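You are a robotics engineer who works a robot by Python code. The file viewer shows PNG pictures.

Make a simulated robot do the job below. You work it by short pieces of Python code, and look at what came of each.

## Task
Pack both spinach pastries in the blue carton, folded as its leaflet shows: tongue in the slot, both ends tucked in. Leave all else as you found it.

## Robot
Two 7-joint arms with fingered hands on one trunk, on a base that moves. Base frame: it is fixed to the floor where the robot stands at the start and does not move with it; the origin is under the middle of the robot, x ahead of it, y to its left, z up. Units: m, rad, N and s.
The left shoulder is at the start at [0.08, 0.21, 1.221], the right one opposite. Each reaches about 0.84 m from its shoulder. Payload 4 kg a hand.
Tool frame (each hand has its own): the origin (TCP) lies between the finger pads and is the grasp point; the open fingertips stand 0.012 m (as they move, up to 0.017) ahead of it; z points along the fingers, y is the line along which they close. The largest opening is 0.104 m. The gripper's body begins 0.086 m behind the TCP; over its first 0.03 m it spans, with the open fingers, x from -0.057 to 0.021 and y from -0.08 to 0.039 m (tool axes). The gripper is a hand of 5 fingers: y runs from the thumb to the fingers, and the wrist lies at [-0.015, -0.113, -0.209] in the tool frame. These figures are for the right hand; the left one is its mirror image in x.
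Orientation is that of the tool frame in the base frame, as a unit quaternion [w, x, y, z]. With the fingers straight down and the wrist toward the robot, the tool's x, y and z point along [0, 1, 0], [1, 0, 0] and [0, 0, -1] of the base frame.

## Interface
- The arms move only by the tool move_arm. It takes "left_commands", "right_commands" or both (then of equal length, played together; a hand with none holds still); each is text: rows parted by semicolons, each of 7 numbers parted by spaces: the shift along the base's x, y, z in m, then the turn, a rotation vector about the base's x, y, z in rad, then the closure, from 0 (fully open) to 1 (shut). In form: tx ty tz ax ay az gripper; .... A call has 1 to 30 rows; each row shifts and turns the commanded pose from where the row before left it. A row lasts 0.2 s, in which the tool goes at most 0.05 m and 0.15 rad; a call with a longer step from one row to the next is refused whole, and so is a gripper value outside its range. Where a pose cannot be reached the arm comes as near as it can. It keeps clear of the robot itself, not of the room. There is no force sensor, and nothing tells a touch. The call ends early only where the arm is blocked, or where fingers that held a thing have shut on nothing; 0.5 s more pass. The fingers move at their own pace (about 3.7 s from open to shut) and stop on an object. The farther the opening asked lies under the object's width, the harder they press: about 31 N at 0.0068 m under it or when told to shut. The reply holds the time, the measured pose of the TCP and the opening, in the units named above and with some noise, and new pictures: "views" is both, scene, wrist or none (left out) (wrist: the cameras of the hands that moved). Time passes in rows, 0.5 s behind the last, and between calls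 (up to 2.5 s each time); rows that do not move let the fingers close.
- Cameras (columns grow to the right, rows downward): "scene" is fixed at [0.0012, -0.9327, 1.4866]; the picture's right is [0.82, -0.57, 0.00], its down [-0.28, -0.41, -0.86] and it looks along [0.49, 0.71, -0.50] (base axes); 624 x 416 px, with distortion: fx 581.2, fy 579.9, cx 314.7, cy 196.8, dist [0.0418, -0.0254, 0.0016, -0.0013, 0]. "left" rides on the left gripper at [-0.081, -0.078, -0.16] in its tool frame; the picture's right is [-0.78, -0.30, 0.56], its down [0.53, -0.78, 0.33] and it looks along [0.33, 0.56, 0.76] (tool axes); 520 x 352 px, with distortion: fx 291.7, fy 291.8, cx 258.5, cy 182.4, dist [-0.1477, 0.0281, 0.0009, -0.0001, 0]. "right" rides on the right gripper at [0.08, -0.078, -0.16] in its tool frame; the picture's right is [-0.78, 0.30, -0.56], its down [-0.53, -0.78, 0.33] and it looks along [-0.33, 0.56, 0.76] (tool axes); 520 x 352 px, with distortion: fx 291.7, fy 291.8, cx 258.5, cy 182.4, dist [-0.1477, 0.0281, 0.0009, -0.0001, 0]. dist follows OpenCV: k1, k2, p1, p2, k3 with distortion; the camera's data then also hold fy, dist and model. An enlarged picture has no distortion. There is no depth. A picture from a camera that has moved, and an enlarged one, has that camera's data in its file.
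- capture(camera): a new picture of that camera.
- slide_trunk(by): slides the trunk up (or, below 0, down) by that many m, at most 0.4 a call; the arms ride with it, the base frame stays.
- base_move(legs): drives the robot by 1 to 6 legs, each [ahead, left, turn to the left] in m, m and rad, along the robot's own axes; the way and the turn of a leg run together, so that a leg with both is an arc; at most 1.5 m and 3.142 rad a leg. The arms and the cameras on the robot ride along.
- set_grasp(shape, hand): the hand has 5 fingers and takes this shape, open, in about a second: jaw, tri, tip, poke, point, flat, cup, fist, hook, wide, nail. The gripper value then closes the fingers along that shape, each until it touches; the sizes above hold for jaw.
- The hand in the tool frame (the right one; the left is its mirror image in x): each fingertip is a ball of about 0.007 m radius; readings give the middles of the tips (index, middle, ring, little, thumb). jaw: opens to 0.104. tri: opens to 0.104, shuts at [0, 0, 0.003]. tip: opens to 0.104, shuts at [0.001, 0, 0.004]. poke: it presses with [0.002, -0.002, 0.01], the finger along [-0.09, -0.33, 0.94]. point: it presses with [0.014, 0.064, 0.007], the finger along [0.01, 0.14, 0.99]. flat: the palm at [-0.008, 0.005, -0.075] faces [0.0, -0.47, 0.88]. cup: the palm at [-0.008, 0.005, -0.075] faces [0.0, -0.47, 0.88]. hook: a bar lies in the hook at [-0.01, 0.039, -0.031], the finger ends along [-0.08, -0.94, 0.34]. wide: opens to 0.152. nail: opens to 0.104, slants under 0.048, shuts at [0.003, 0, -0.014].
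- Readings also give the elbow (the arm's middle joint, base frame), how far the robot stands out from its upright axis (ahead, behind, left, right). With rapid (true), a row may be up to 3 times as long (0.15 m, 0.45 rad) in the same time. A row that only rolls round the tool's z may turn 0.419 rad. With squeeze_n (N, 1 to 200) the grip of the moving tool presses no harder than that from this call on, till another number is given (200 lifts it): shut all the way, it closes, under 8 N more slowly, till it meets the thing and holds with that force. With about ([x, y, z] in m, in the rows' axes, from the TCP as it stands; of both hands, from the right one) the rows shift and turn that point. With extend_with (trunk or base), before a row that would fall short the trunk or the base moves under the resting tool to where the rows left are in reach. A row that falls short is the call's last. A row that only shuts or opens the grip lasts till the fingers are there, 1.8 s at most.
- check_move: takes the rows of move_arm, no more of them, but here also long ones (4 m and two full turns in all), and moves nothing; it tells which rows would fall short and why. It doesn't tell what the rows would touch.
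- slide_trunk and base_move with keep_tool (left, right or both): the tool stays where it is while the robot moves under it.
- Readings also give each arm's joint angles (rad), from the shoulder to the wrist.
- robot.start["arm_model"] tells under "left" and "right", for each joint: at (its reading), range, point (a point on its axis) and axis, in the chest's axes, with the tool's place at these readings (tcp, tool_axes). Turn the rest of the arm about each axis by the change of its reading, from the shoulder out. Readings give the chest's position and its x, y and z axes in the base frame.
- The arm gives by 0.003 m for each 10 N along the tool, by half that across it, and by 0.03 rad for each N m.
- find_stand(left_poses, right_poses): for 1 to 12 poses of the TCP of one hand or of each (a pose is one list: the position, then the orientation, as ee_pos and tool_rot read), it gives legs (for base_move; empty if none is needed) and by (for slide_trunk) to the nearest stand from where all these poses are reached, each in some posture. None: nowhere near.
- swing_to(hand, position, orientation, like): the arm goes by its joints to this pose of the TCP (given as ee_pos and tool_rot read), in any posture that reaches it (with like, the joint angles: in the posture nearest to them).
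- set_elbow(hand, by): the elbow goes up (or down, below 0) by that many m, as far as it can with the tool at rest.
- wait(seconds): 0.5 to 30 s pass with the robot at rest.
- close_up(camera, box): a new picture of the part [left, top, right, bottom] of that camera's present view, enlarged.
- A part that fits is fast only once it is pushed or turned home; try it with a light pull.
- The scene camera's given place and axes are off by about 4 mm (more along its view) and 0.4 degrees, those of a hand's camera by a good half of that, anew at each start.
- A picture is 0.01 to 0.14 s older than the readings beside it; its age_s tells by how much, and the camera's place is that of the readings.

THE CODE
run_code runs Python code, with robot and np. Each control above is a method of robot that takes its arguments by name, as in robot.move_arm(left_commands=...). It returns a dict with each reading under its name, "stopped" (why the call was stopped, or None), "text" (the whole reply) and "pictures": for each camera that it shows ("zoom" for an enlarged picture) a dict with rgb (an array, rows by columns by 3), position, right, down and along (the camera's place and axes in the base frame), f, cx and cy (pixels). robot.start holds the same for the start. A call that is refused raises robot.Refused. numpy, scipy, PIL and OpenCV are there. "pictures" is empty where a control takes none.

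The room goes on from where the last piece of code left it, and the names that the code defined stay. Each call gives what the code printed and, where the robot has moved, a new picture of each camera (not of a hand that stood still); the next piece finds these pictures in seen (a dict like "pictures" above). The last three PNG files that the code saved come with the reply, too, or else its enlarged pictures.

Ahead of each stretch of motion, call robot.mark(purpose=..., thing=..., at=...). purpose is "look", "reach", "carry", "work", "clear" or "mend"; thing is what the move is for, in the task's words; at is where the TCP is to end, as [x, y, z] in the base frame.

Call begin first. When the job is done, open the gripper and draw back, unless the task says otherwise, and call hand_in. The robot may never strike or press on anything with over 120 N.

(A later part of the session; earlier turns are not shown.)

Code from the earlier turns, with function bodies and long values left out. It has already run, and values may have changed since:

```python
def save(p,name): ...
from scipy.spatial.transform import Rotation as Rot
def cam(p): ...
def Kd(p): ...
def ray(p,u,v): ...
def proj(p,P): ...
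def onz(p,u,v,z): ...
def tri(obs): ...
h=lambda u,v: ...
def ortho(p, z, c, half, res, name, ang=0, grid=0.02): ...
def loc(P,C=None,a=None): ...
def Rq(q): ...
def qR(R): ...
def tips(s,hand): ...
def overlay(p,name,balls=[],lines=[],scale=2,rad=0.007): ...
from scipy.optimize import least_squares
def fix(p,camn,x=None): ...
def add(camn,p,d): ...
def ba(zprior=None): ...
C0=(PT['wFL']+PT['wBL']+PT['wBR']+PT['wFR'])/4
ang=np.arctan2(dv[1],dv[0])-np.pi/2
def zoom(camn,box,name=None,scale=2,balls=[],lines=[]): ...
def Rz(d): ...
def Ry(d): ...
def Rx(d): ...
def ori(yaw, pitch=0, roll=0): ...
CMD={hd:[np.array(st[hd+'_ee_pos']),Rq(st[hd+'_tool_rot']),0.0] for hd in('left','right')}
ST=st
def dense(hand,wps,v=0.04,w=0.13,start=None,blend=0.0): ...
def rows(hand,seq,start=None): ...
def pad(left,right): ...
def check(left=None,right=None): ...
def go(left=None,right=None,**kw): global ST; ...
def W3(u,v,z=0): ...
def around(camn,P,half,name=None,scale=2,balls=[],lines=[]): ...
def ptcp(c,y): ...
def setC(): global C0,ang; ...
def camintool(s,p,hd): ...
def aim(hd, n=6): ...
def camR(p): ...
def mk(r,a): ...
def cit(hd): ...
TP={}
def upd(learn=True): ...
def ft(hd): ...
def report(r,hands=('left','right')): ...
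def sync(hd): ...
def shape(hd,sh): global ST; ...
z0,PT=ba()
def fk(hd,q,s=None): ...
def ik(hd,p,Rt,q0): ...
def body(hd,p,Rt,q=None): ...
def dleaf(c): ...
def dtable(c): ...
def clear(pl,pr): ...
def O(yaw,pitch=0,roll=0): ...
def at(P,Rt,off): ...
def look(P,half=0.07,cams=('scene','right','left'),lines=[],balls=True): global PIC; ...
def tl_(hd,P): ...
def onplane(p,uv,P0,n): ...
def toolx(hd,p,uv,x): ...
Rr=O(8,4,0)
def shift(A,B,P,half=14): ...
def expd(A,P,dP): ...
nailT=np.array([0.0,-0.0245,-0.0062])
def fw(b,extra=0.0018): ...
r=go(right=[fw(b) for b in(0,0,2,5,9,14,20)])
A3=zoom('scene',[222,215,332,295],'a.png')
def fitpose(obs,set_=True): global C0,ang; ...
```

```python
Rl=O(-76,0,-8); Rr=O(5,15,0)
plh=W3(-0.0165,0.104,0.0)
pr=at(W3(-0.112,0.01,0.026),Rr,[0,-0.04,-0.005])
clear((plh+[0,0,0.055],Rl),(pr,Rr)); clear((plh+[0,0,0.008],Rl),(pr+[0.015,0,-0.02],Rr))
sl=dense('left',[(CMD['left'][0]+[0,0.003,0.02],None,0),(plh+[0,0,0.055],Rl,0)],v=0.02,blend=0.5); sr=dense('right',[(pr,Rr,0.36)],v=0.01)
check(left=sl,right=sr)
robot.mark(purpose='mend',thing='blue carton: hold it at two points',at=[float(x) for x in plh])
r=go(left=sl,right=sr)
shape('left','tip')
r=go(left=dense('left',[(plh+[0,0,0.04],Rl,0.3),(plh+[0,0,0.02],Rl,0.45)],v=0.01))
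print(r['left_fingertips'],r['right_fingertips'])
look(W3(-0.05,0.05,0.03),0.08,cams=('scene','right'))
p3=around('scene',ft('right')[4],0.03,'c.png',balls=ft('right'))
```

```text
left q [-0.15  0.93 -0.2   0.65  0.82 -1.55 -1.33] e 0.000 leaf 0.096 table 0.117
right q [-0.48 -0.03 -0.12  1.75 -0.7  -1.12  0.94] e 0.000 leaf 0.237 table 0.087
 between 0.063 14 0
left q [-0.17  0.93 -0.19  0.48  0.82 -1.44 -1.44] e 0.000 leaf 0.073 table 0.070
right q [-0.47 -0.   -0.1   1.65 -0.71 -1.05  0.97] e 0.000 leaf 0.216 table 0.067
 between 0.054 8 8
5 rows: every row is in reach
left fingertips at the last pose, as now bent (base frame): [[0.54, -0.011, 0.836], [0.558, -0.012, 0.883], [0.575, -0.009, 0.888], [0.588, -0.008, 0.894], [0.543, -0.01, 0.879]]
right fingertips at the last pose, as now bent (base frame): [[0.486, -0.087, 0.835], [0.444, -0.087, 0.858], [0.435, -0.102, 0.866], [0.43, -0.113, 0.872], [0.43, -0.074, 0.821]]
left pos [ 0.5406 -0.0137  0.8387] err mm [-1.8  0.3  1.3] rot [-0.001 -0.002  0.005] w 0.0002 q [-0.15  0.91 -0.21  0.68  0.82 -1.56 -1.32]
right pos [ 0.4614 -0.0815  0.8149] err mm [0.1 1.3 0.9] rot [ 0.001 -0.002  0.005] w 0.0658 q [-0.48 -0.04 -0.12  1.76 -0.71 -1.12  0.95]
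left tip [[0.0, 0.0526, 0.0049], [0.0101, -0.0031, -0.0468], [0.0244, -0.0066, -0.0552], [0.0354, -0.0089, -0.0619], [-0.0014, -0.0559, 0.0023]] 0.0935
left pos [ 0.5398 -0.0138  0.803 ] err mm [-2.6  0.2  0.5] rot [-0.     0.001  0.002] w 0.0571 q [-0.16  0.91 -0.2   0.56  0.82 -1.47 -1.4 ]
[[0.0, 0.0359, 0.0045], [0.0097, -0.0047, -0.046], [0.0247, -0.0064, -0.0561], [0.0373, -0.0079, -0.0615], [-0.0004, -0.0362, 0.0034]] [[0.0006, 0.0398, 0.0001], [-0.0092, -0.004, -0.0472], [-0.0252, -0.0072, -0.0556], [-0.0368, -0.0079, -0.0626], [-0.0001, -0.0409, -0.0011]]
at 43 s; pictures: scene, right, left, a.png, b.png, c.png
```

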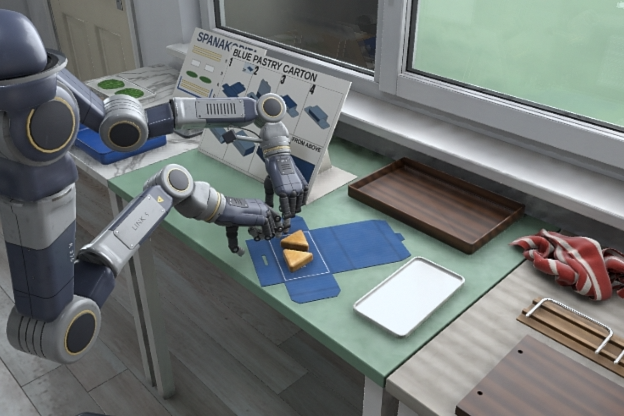

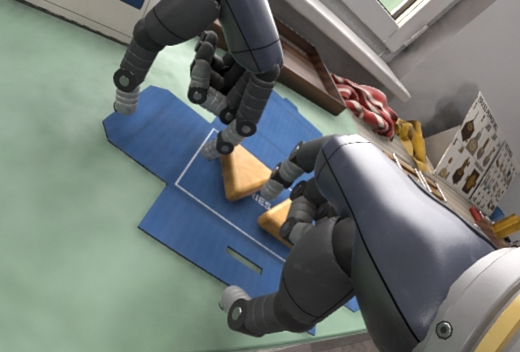

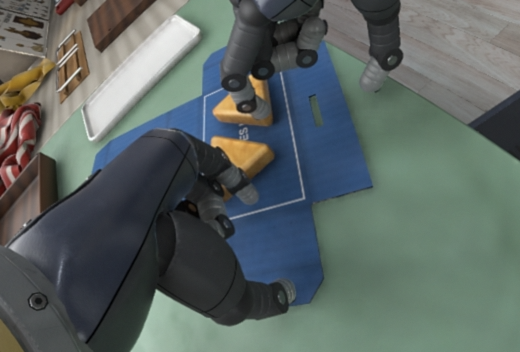

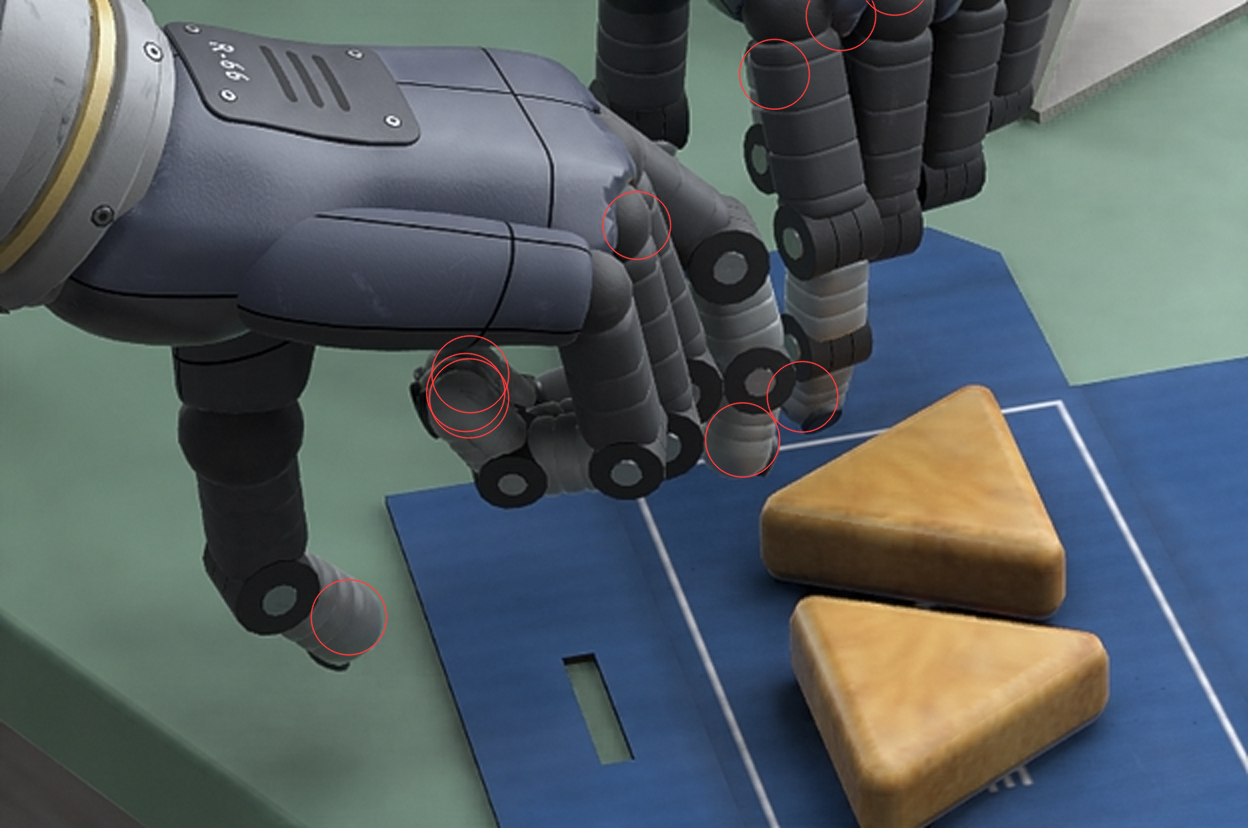

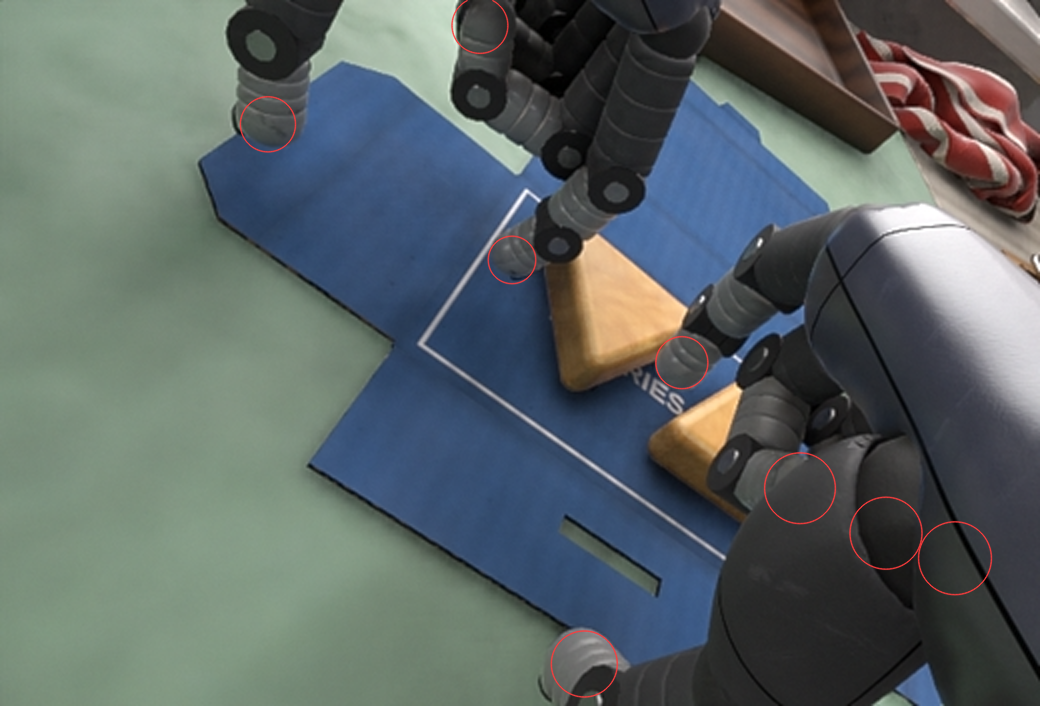

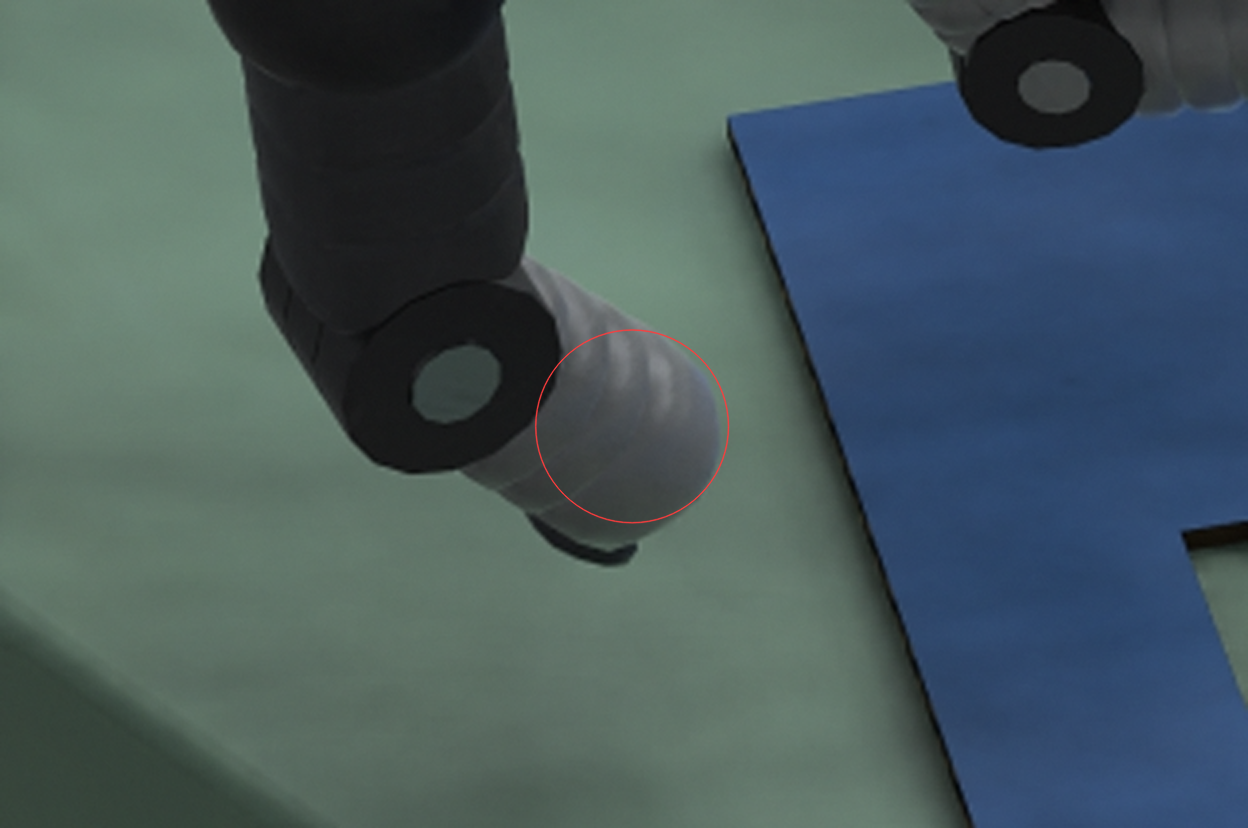

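```python
Pn=p3
p4=around('left',ft('right')[4],0.025,'a.png',balls=ft('right'))
p5=around('right',(ft('left')[4]+ft('left')[0])/2,0.04,'b.png',balls=ft('left'))
print('nail edge',toolx('right',Pn,(632,557),0.0),'rear',toolx('right',Pn,(528,514),-0.004),'IP',toolx('right',Pn,(457,383),-0.009))
print(loc(ft('left')))
for pit in(25,35,40):
    Rr=O(5,pit,0); clear(CMD['left'],(at(W3(-0.095,0.01,0),Rr,[0,-0.043,0.009]),Rr))
```

```text
nail edge [-0.     -0.0446  0.01  ] rear [-0.004  -0.0503 -0.0007] IP [-0.009  -0.0514 -0.018 ]
[[-0.0109  0.0684  0.0161]
 [-0.0046  0.1118  0.0647]
 [ 0.0107  0.1174  0.0726]
 [ 0.0232  0.1221  0.0762]
 [-0.0287  0.1382  0.0172]]
left q [-0.16  0.92 -0.2   0.53  0.82 -1.47 -1.41] e 0.000 leaf 0.079 table 0.082
right q [-0.5  -0.09 -0.13  1.68 -0.96 -0.96  1.17] e 0.000 leaf 0.236 table 0.071
 between 0.071 8 8
left q [-0.16  0.92 -0.2   0.53  0.82 -1.47 -1.41] e 0.000 leaf 0.079 table 0.082
right q [-0.56 -0.15 -0.14  1.63 -1.27 -0.94  1.45] e 0.000 leaf 0.250 table 0.064
 between 0.086 13 0
left q [-0.16  0.92 -0.2   0.53  0.82 -1.47 -1.41] e 0.000 leaf 0.079 table 0.082
right q [-0.61 -0.17 -0.13  1.59 -1.42 -0.95  1.6 ] e 0.000 leaf 0.257 table 0.060
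 between 0.095 13 0
at 43 s; pictures: a.png, b.png
```

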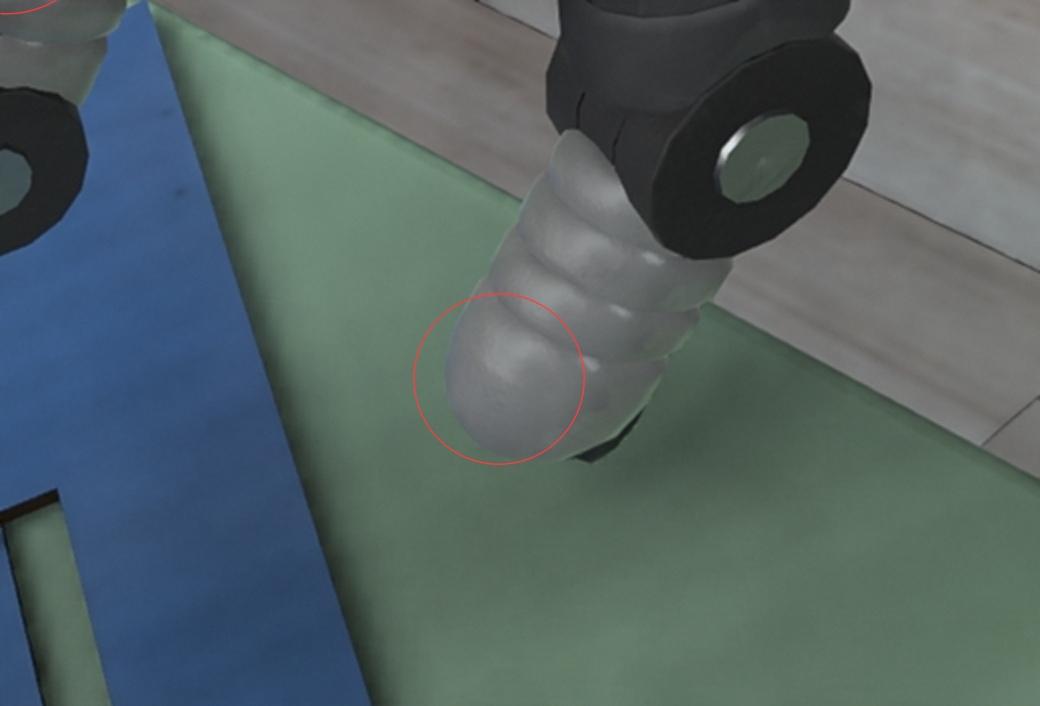

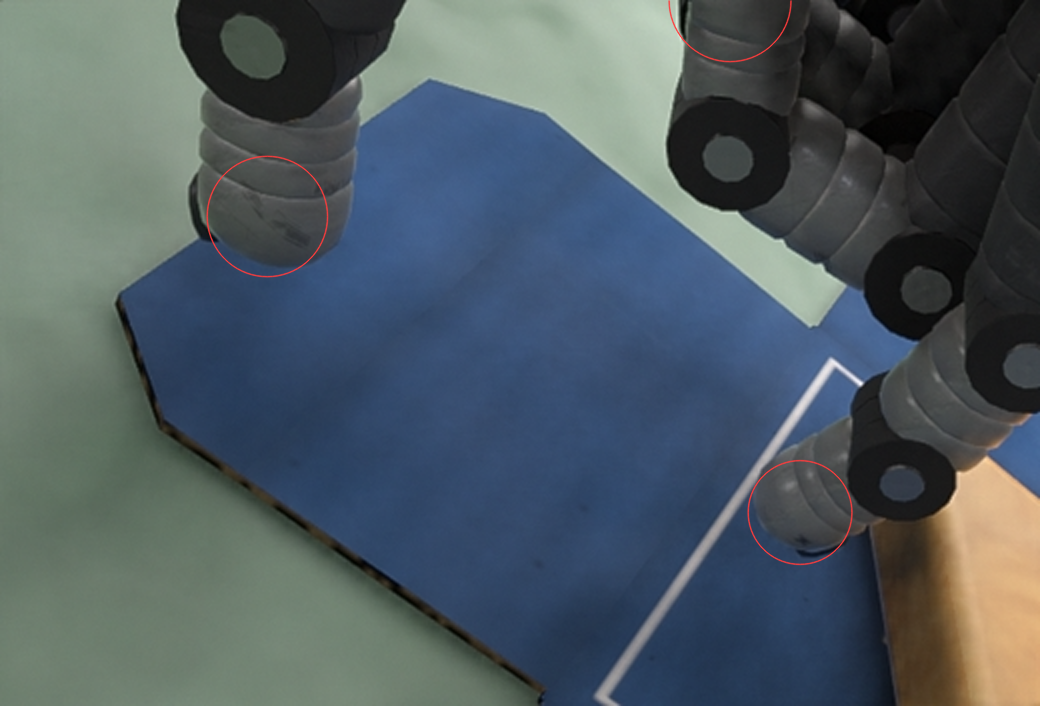

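```python
Rr=O(5,38,0); nailT=np.array([0,-0.0446,0.0098])
pr=at(W3(-0.099,0.015,-0.0035),Rr,nailT); plh=W3(-0.0165,0.102,0.0)
s1=dense('left',[(plh+[0,0,0.016],Rl,0.5)],v=0.002); sl=s1+[s1[-1]]+dense('left',[(plh+[0,0,0.009],Rl,0.5)],v=0.002,start=s1[-1])
s1=dense('right',[(pr+[-0.003,0,0.008],Rr,0.36)],v=0.01,w=0.08); sr=s1+dense('right',[(pr,Rr,0.36)],v=0.003,start=s1[-1])
check(left=sl,right=sr)
robot.mark(purpose='reach',thing='blue carton: front wall edge',at=[float(x) for x in pr])
r=go(left=sl,right=sr); print(r['left_fingertips'],r['right_fingertips'])
box=[222,215,332,295]
A0=zoom('scene',box,'a.png');p2=around('right',W3(-0.05,0.07,0),0.07,'b.png');p3=around('left',ft('right')[4],0.03,'c.png')
```

```text
9 rows: every row is in reach
left fingertips at the last pose, as now bent (base frame): [[0.539, -0.052, 0.787], [0.558, -0.013, 0.836], [0.575, -0.011, 0.843], [0.588, -0.011, 0.847], [0.544, 0.021, 0.788]]
right fingertips at the last pose, as now bent (base frame): [[0.496, -0.086, 0.839], [0.432, -0.081, 0.849], [0.42, -0.095, 0.854], [0.413, -0.105, 0.858], [0.433, -0.072, 0.79]]
left pos [ 0.5393 -0.0168  0.7939] err mm [-2.4 -0.9  2.5] rot [-0.002 -0.002  0.003] w 0.0515 q [-0.17  0.91 -0.2   0.53  0.82 -1.44 -1.42]
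right pos [ 0.4669 -0.0787  0.8136] err mm [ 2.2  0.8 -0.5] rot [-0.001 -0.001 -0.   ] w 0.0658 q [-0.56 -0.15 -0.19  1.59 -1.38 -0.96  1.55]
[[-0.0003, 0.0328, 0.0042], [0.0097, -0.0047, -0.046], [0.0247, -0.0079, -0.0553], [0.0369, -0.0078, -0.061], [-0.0013, -0.0334, 0.0031]] [[0.0006, 0.0398, 0.0001], [-0.0092, -0.004, -0.0472], [-0.0252, -0.0072, -0.0556], [-0.0368, -0.0079, -0.0626], [-0.0001, -0.0409, -0.0011]]
at 45 s; pictures: scene, right, left, a.png, b.png, c.png
```

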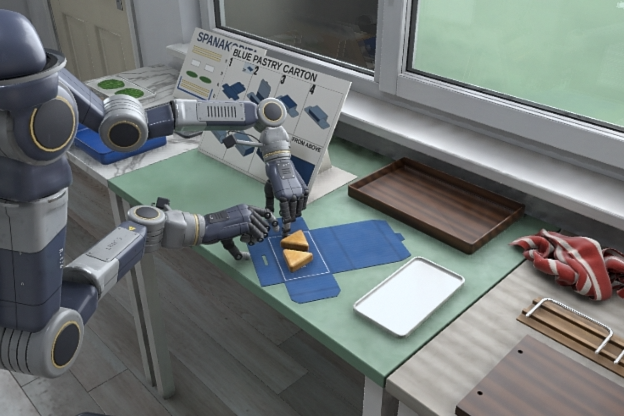

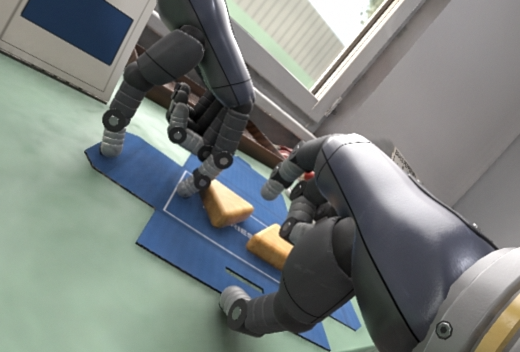

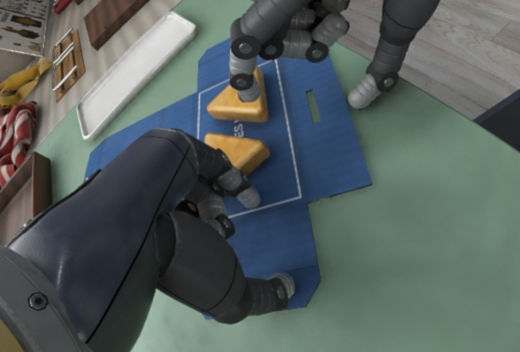

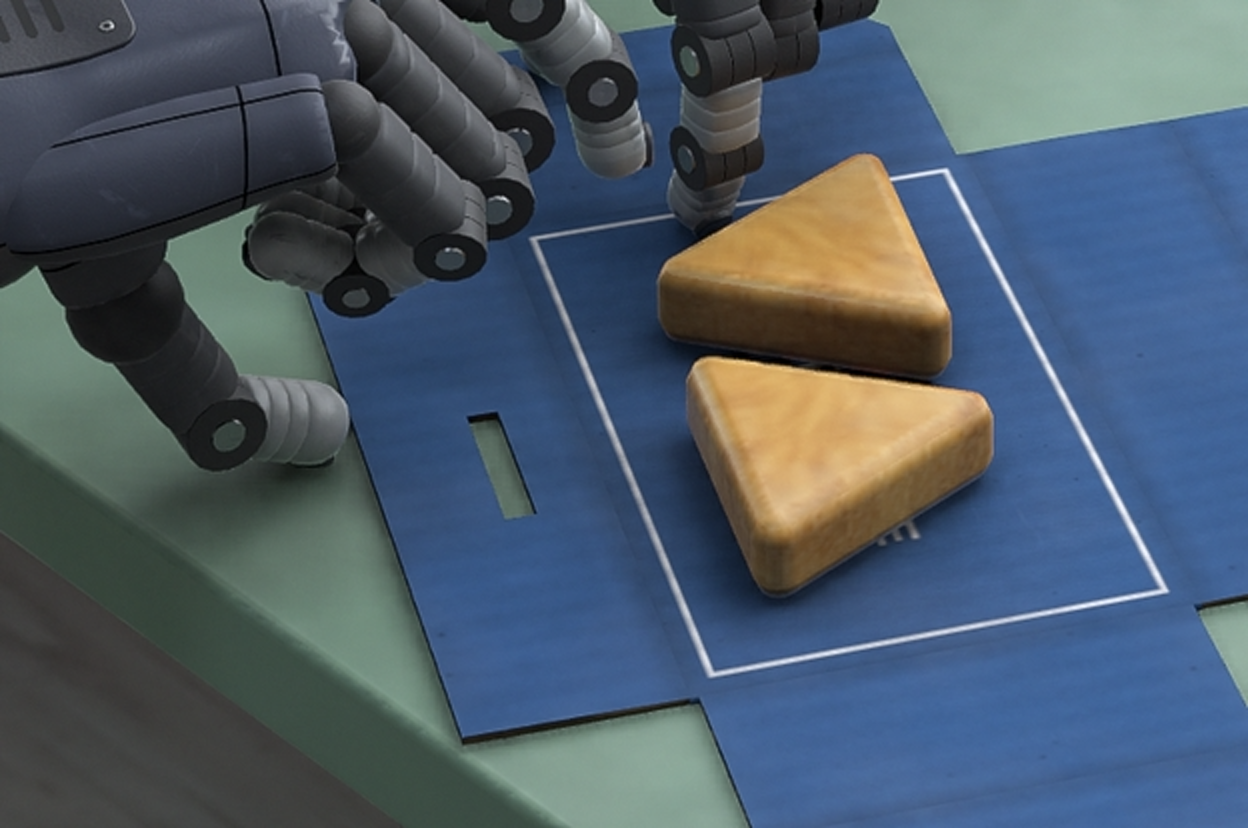

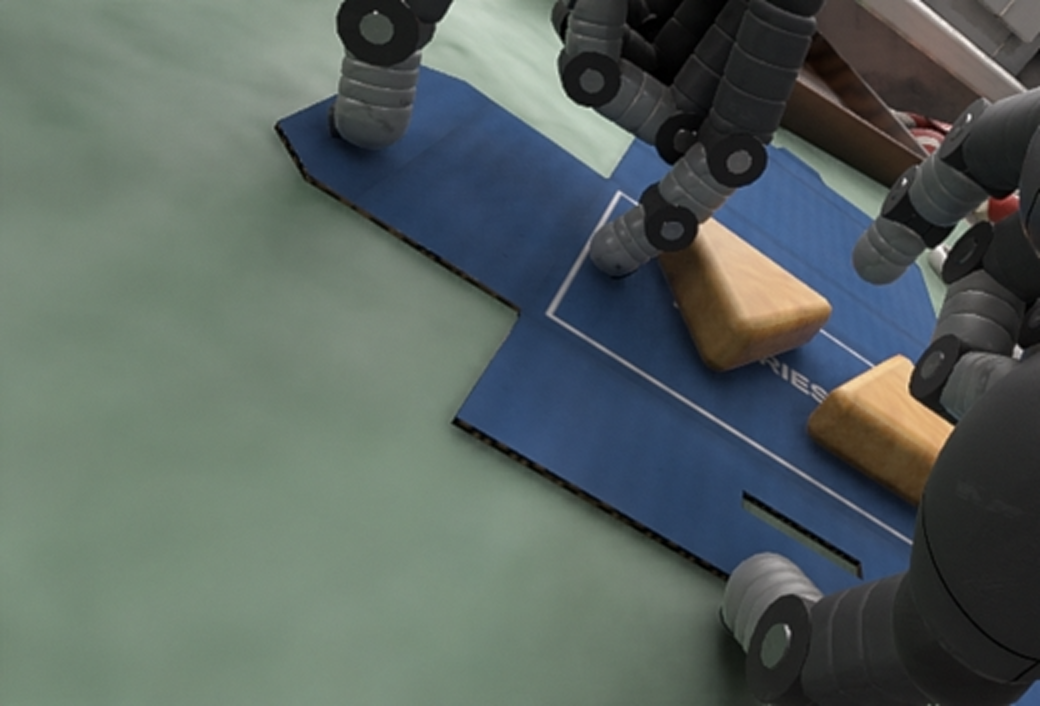

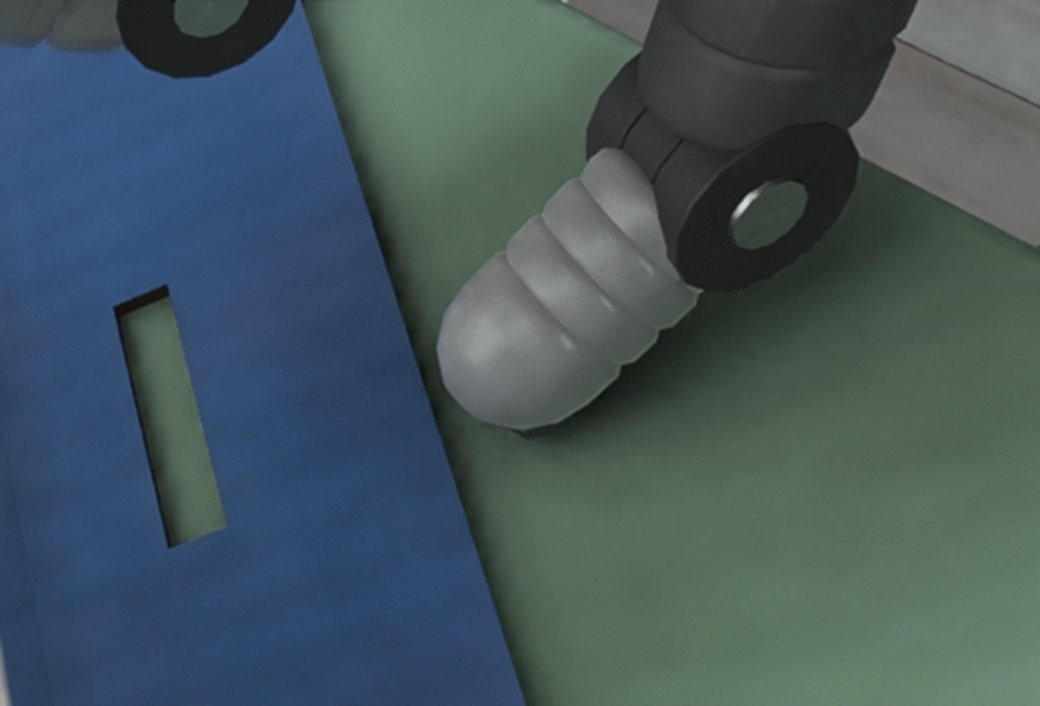

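```python
X,e=tri([(A0,*h(331,459)),(p3,*h(513,430))]); print('nail',loc(X),e)
X,e=tri([(A0,*h(535,516)),(p3,*h(113,307))]); print('slot',loc(X),e)
X,e=tri([(A0,*h(468,416)),(p3,*h(227,528))]); print('slot',loc(X),e)
pr=at(W3(-0.096,0.015,-0.0055),Rr,nailT); dr=pr-CMD['right'][0]
Pt=TP['right'][0]+TP['right'][1].apply([-0.009,-0.0514,-0.018]); Ph=TP['right'][0]+TP['right'][1].apply([-0.048,0.012,-0.0416])
r=go(left=dense('left',[(plh+[0,0,0.0078],Rl,0.5)],v=0.001),right=dense('right',[(pr,Rr,0.36)],v=0.002))
A1=zoom('scene',box)
print('thumb',shift(A0,A1,Pt),'hand',shift(A0,A1,Ph),expd(A0,Pt,dr),expd(A0,Pt,dr*[1,1,0])); print(r['right_fingertips'][4])
p2=around('scene',ft('right')[4],0.02,'a.png');p3=around('left',ft('right')[4],0.02,'c.png')
```

```text
nail [-0.1001  0.0149 -0.0025] [0.0011, 0.0011]
slot [-0.0657 -0.0184  0.0004] [0.0004, 0.0004]
slot [-0.0718  0.0167  0.0007] [0.0008, 0.0008]
left pos [ 0.5398 -0.0165  0.7935] err mm [-2.  -0.6  3.3] rot [-0.003 -0.001  0.004] w 0.0524 q [-0.17  0.92 -0.2   0.52  0.83 -1.44 -1.42]
right pos [ 0.4677 -0.0803  0.8121] err mm [ 0.1  0.3 -0. ] rot [-0.002 -0.    -0.002] w 0.0658 q [-0.56 -0.14 -0.18  1.58 -1.37 -0.96  1.55]
thumb (array([1.93, 0.58]), 0.96) hand (array([1.85, 0.65]), 0.98) [3.09 1.11] [ 2.97 -0.5 ]
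[-0.0001, -0.0399, -0.0007]
at 46 s; pictures: scene, a.png, c.png
```

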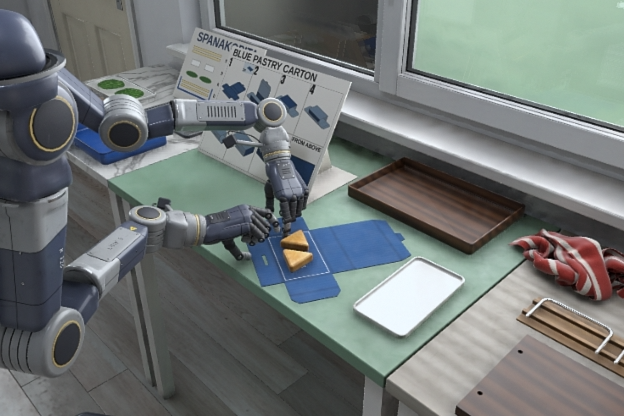

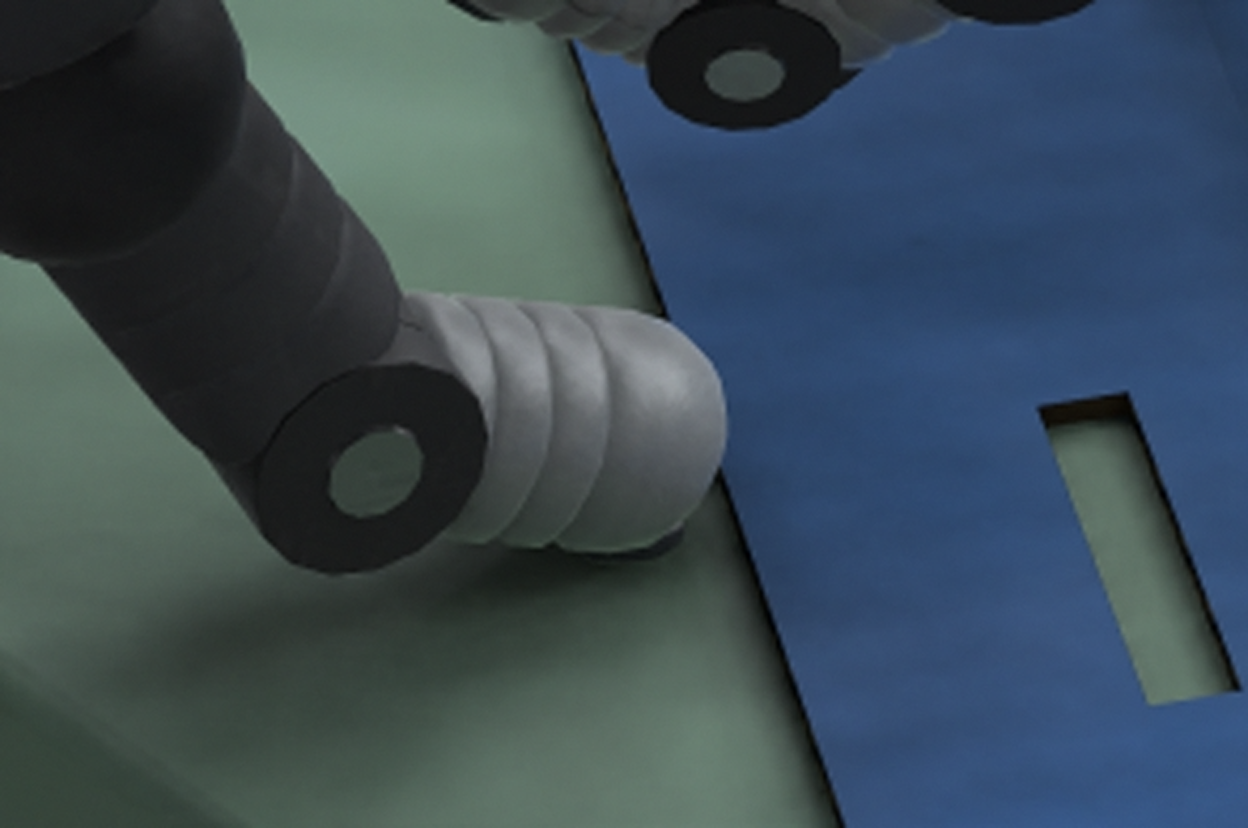

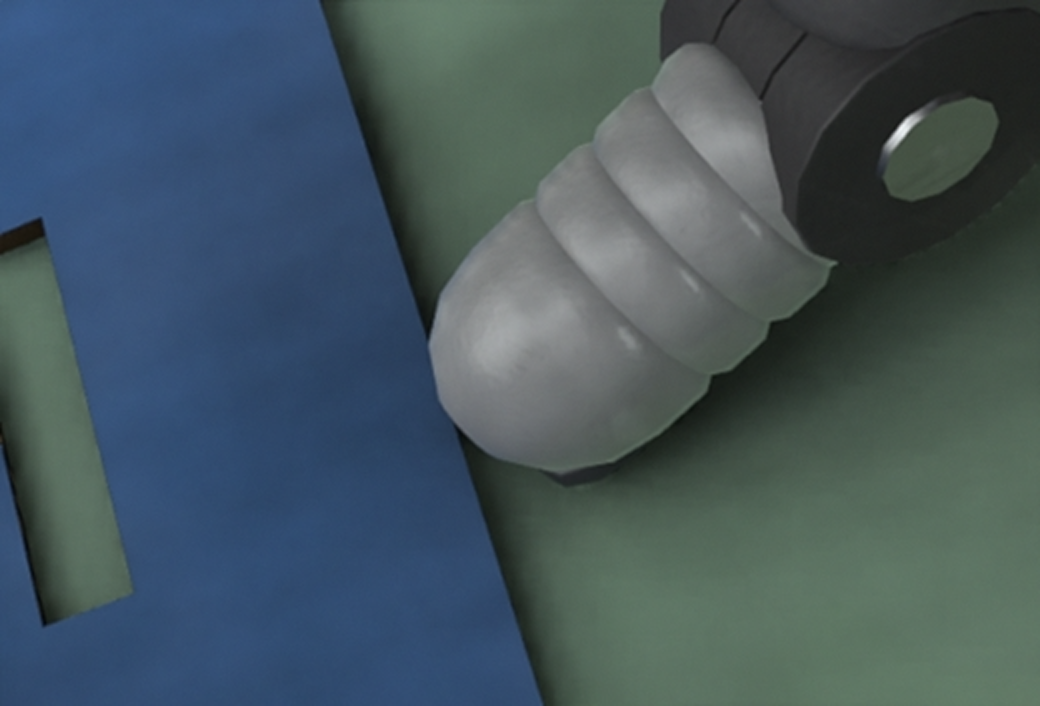

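```python
pr=at(W3(-0.0885,0.015,-0.0055),Rr,nailT); dr=pr-CMD['right'][0]
Pt=TP['right'][0]+TP['right'][1].apply([-0.009,-0.0514,-0.018]); Ph=TP['right'][0]+TP['right'][1].apply([-0.048,0.012,-0.0416])
robot.mark(purpose='work',thing='blue carton: nail under the front wall',at=[float(x) for x in pr])
r=go(right=dense('right',[(pr,Rr,0.36)],v=0.002))
A2=zoom('scene',box)
print('thumb',shift(A1,A2,Pt),'hand',shift(A1,A2,Ph),expd(A0,Pt,dr),'carton',shift(A1,A2,W3(-0.044,-0.075)),shift(A1,A2,W3(0.044,0.075))); print(r['right_fingertips'][4],r['left_fingertips'])
p2=around('scene',ft('right')[4],0.02,'a.png');p3=around('left',ft('right')[4],0.02,'c.png')
```

```text
right pos [ 0.4761 -0.0845  0.8125] err mm [ 1.5 -1.7  0.4] rot [-0.005  0.001 -0.002] w 0.0657 q [-0.55 -0.13 -0.17  1.57 -1.36 -0.94  1.54]
thumb (array([ 8.89, -0.68]), 0.98) hand (array([ 8.24, -0.19]), 0.97) [ 7.41 -1.26] carton (array([ 8.57, -2.14]), 0.98) (array([ 3.05, -2.63]), 0.98)
[0.0002, -0.0414, -0.0008] [[0.001, 0.0337, 0.0036], [0.0097, -0.0047, -0.046], [0.0247, -0.0079, -0.0553], [0.0369, -0.0078, -0.061], [0.0011, -0.0343, 0.0038]]
at 48 s; pictures: scene, right, a.png, c.png
```

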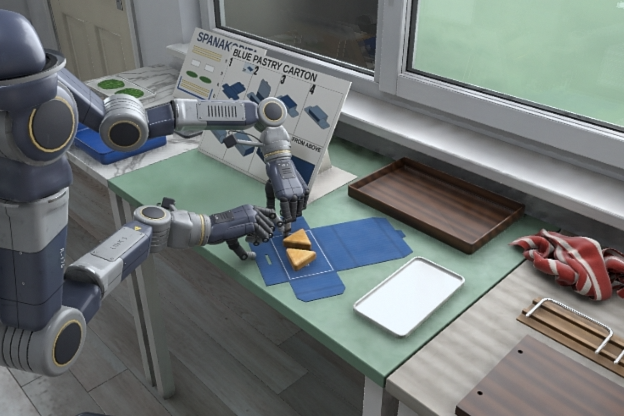

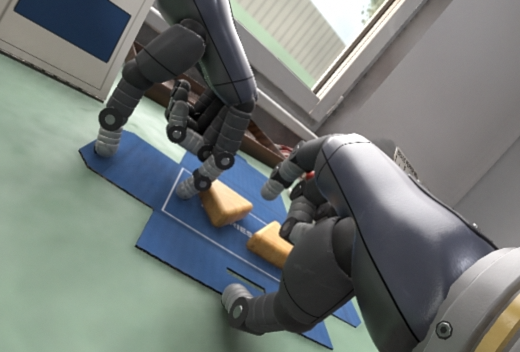

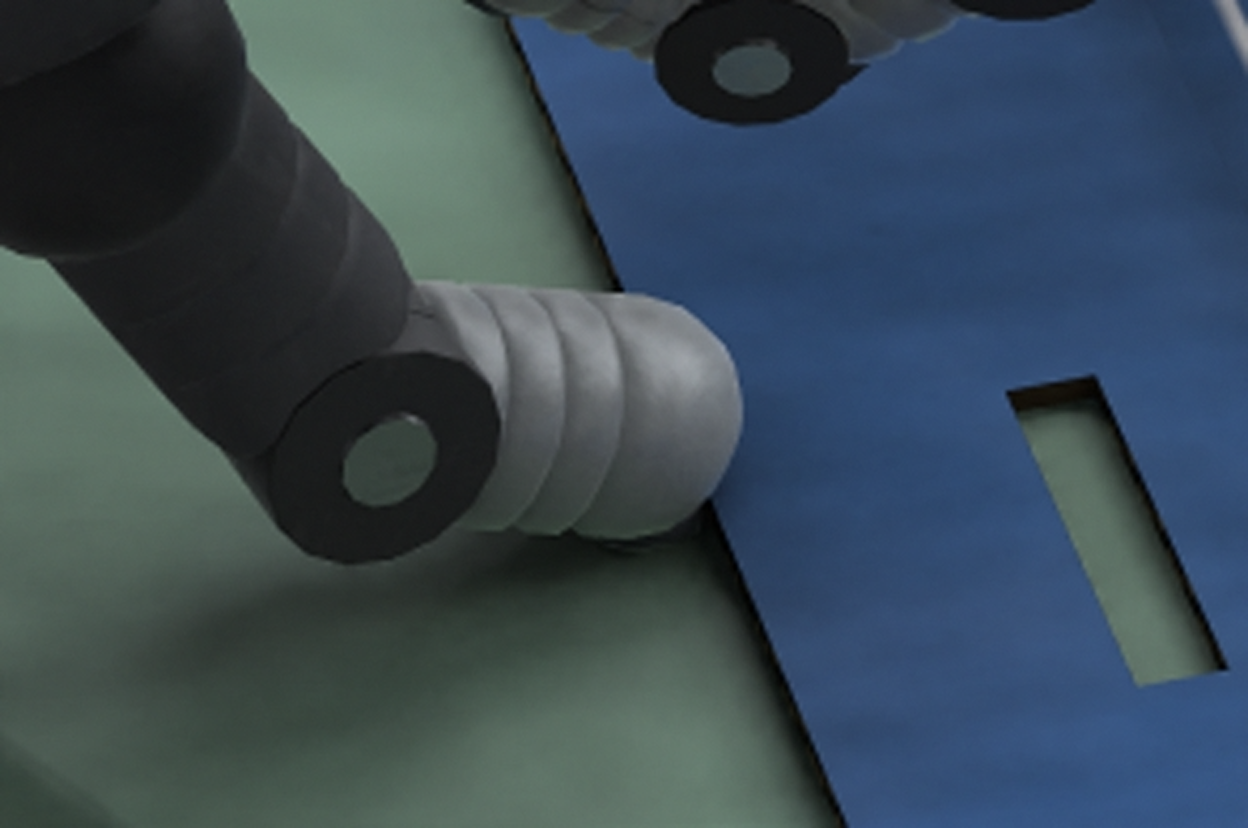

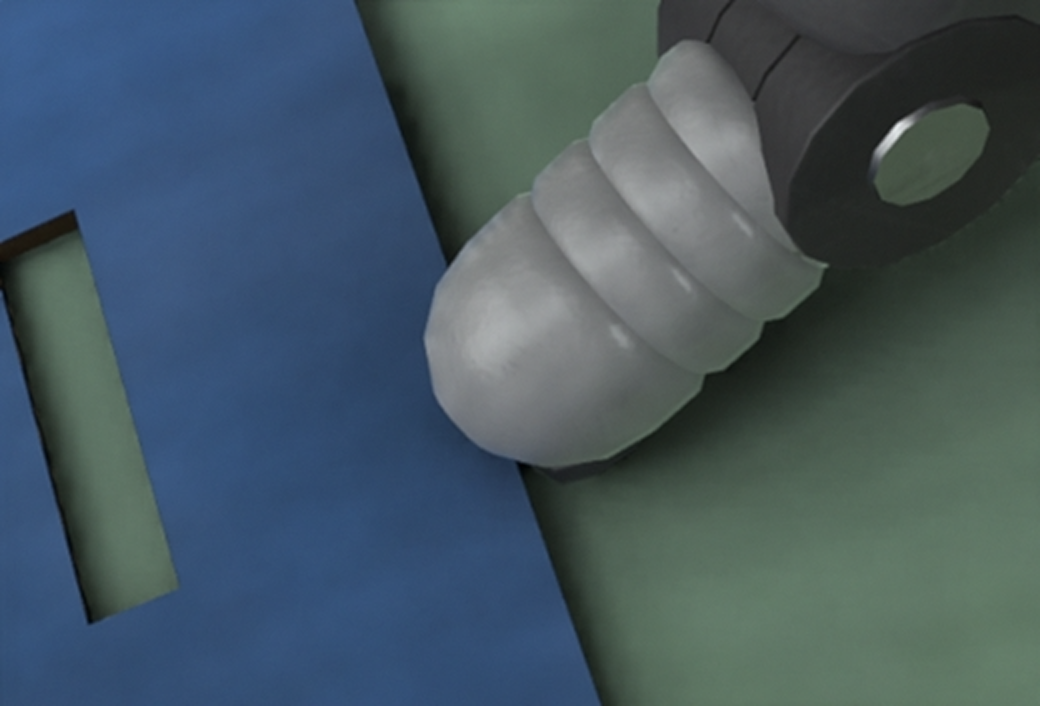

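```python
p2=around('right',ft('left')[0],0.02,'a.png');p3=around('right',ft('left')[4],0.02,'b.png'); A3=zoom('scene',box,'c.png')
```

```text
at 48 s; pictures: a.png, b.png, c.png
```

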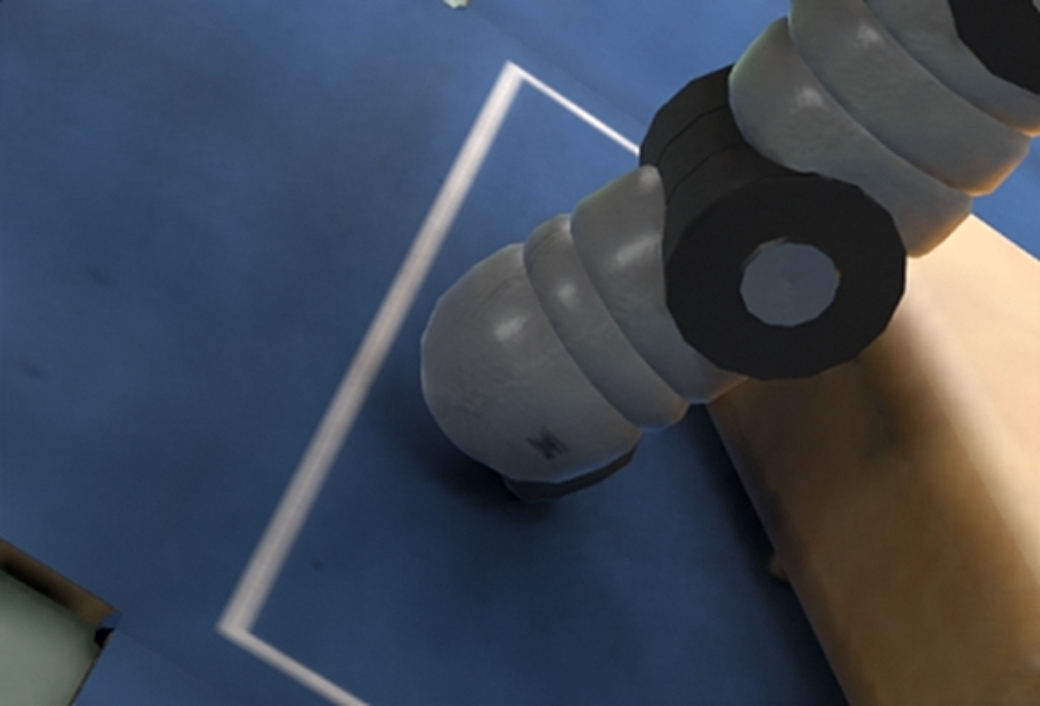

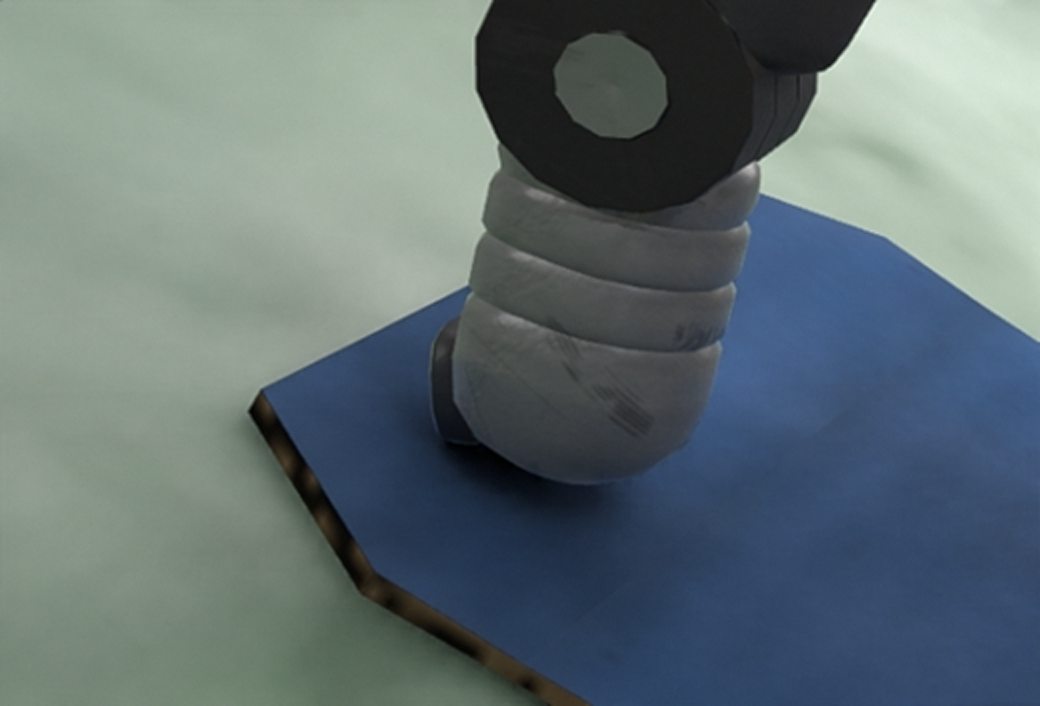

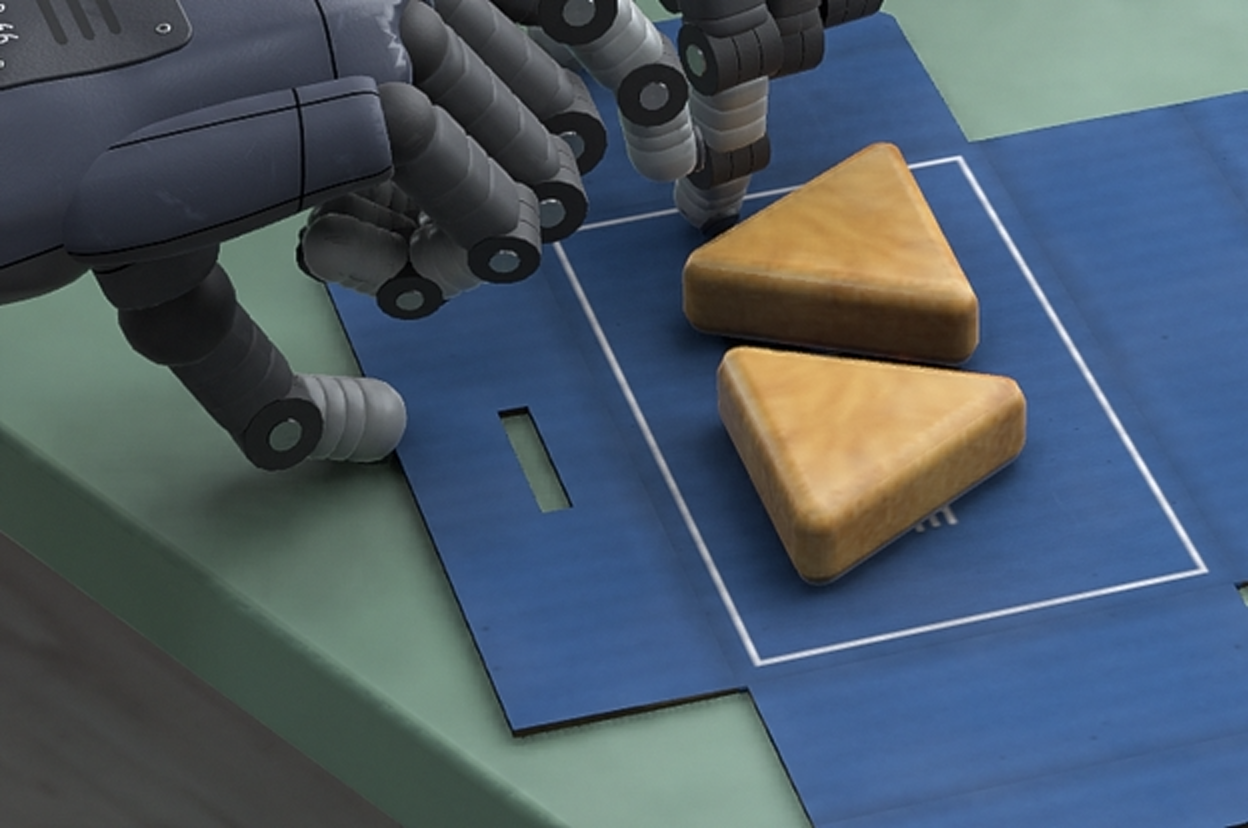

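```python
fitpose([(A3,(960,159),[0.0444,0.0747,0]),(A3,(1205,571),[0.0444,-0.0747,0]),(A3,(759,663),[-0.0444,-0.0747,0]),(A3,(515,731),[-0.093,-0.0796,0])])
thL=np.array([0,-0.036,0.012]); Pth=CMD['left'][0]+Rl.apply(thL)
Rl=Rl*Rx(1.5); 
if Rl.apply([0,1,0])[2]>0: Rl=Rl*Rx(-3)
pl=at(Pth-[0,0,0.0003],Rl,thL); print(pl-CMD['left'][0],Rl.apply([0,1,0]))
p0=CMD['right'][0].copy(); eu=W3(1,0)-W3(0,0)
def fw(b,extra):
    b=np.radians(b); return (p0+eu*(extra+0.044*(1-np.cos(b)))+[0,0,0.044*np.sin(b)],Rr,0.36)
sr=[fw(0,0),fw(0,0),fw(1,0.0008),fw(3,0.0016),fw(5.5,0.0022),fw(8.5,0.0027),fw(12,0.003),fw(16,0.003)]
robot.mark(purpose='work',thing='blue carton: raise the front wall',at=[float(x) for x in sr[-1][0]])
r=go(left=[(pl,Rl,0.5)],right=sr); print(r['left_fingertips'][0],r['right_fingertips'][4])
p2=around('scene',ft('right')[4],0.02,'a.png');p3=around('right',W3(-0.05,0.05,0),0.06,'b.png'); A3=zoom('scene',box,'c.png')
```

```text
moved (u,v) mm [6.7 2.3] turn 2.08 res [ 0.  -0.1  0.1 -0.1  0.1  0.  -0.2  0.1]
[ 0.5329 -0.1179  0.7825] -16.00623632971593
[-0.0002 -0.0003 -0.0012] [-0.0748 -0.9969 -0.0259]
left pos [ 0.5409 -0.0166  0.7935] err mm [-0.7 -0.5  4.5] rot [-0.013 -0.004  0.005] w 0.0519 q [-0.17  0.92 -0.21  0.51  0.82 -1.44 -1.41]
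right pos [ 0.4798 -0.0849  0.8256] err mm [ 0.7 -0.8  1.4] rot [-0.003 -0.001 -0.001] w 0.0658 q [-0.54 -0.13 -0.16  1.61 -1.33 -0.93  1.48]
[-0.0001, 0.0322, 0.0038] [-0.0036, -0.0381, -0.0015]
at 50 s; pictures: scene, right, a.png, b.png, c.png
```

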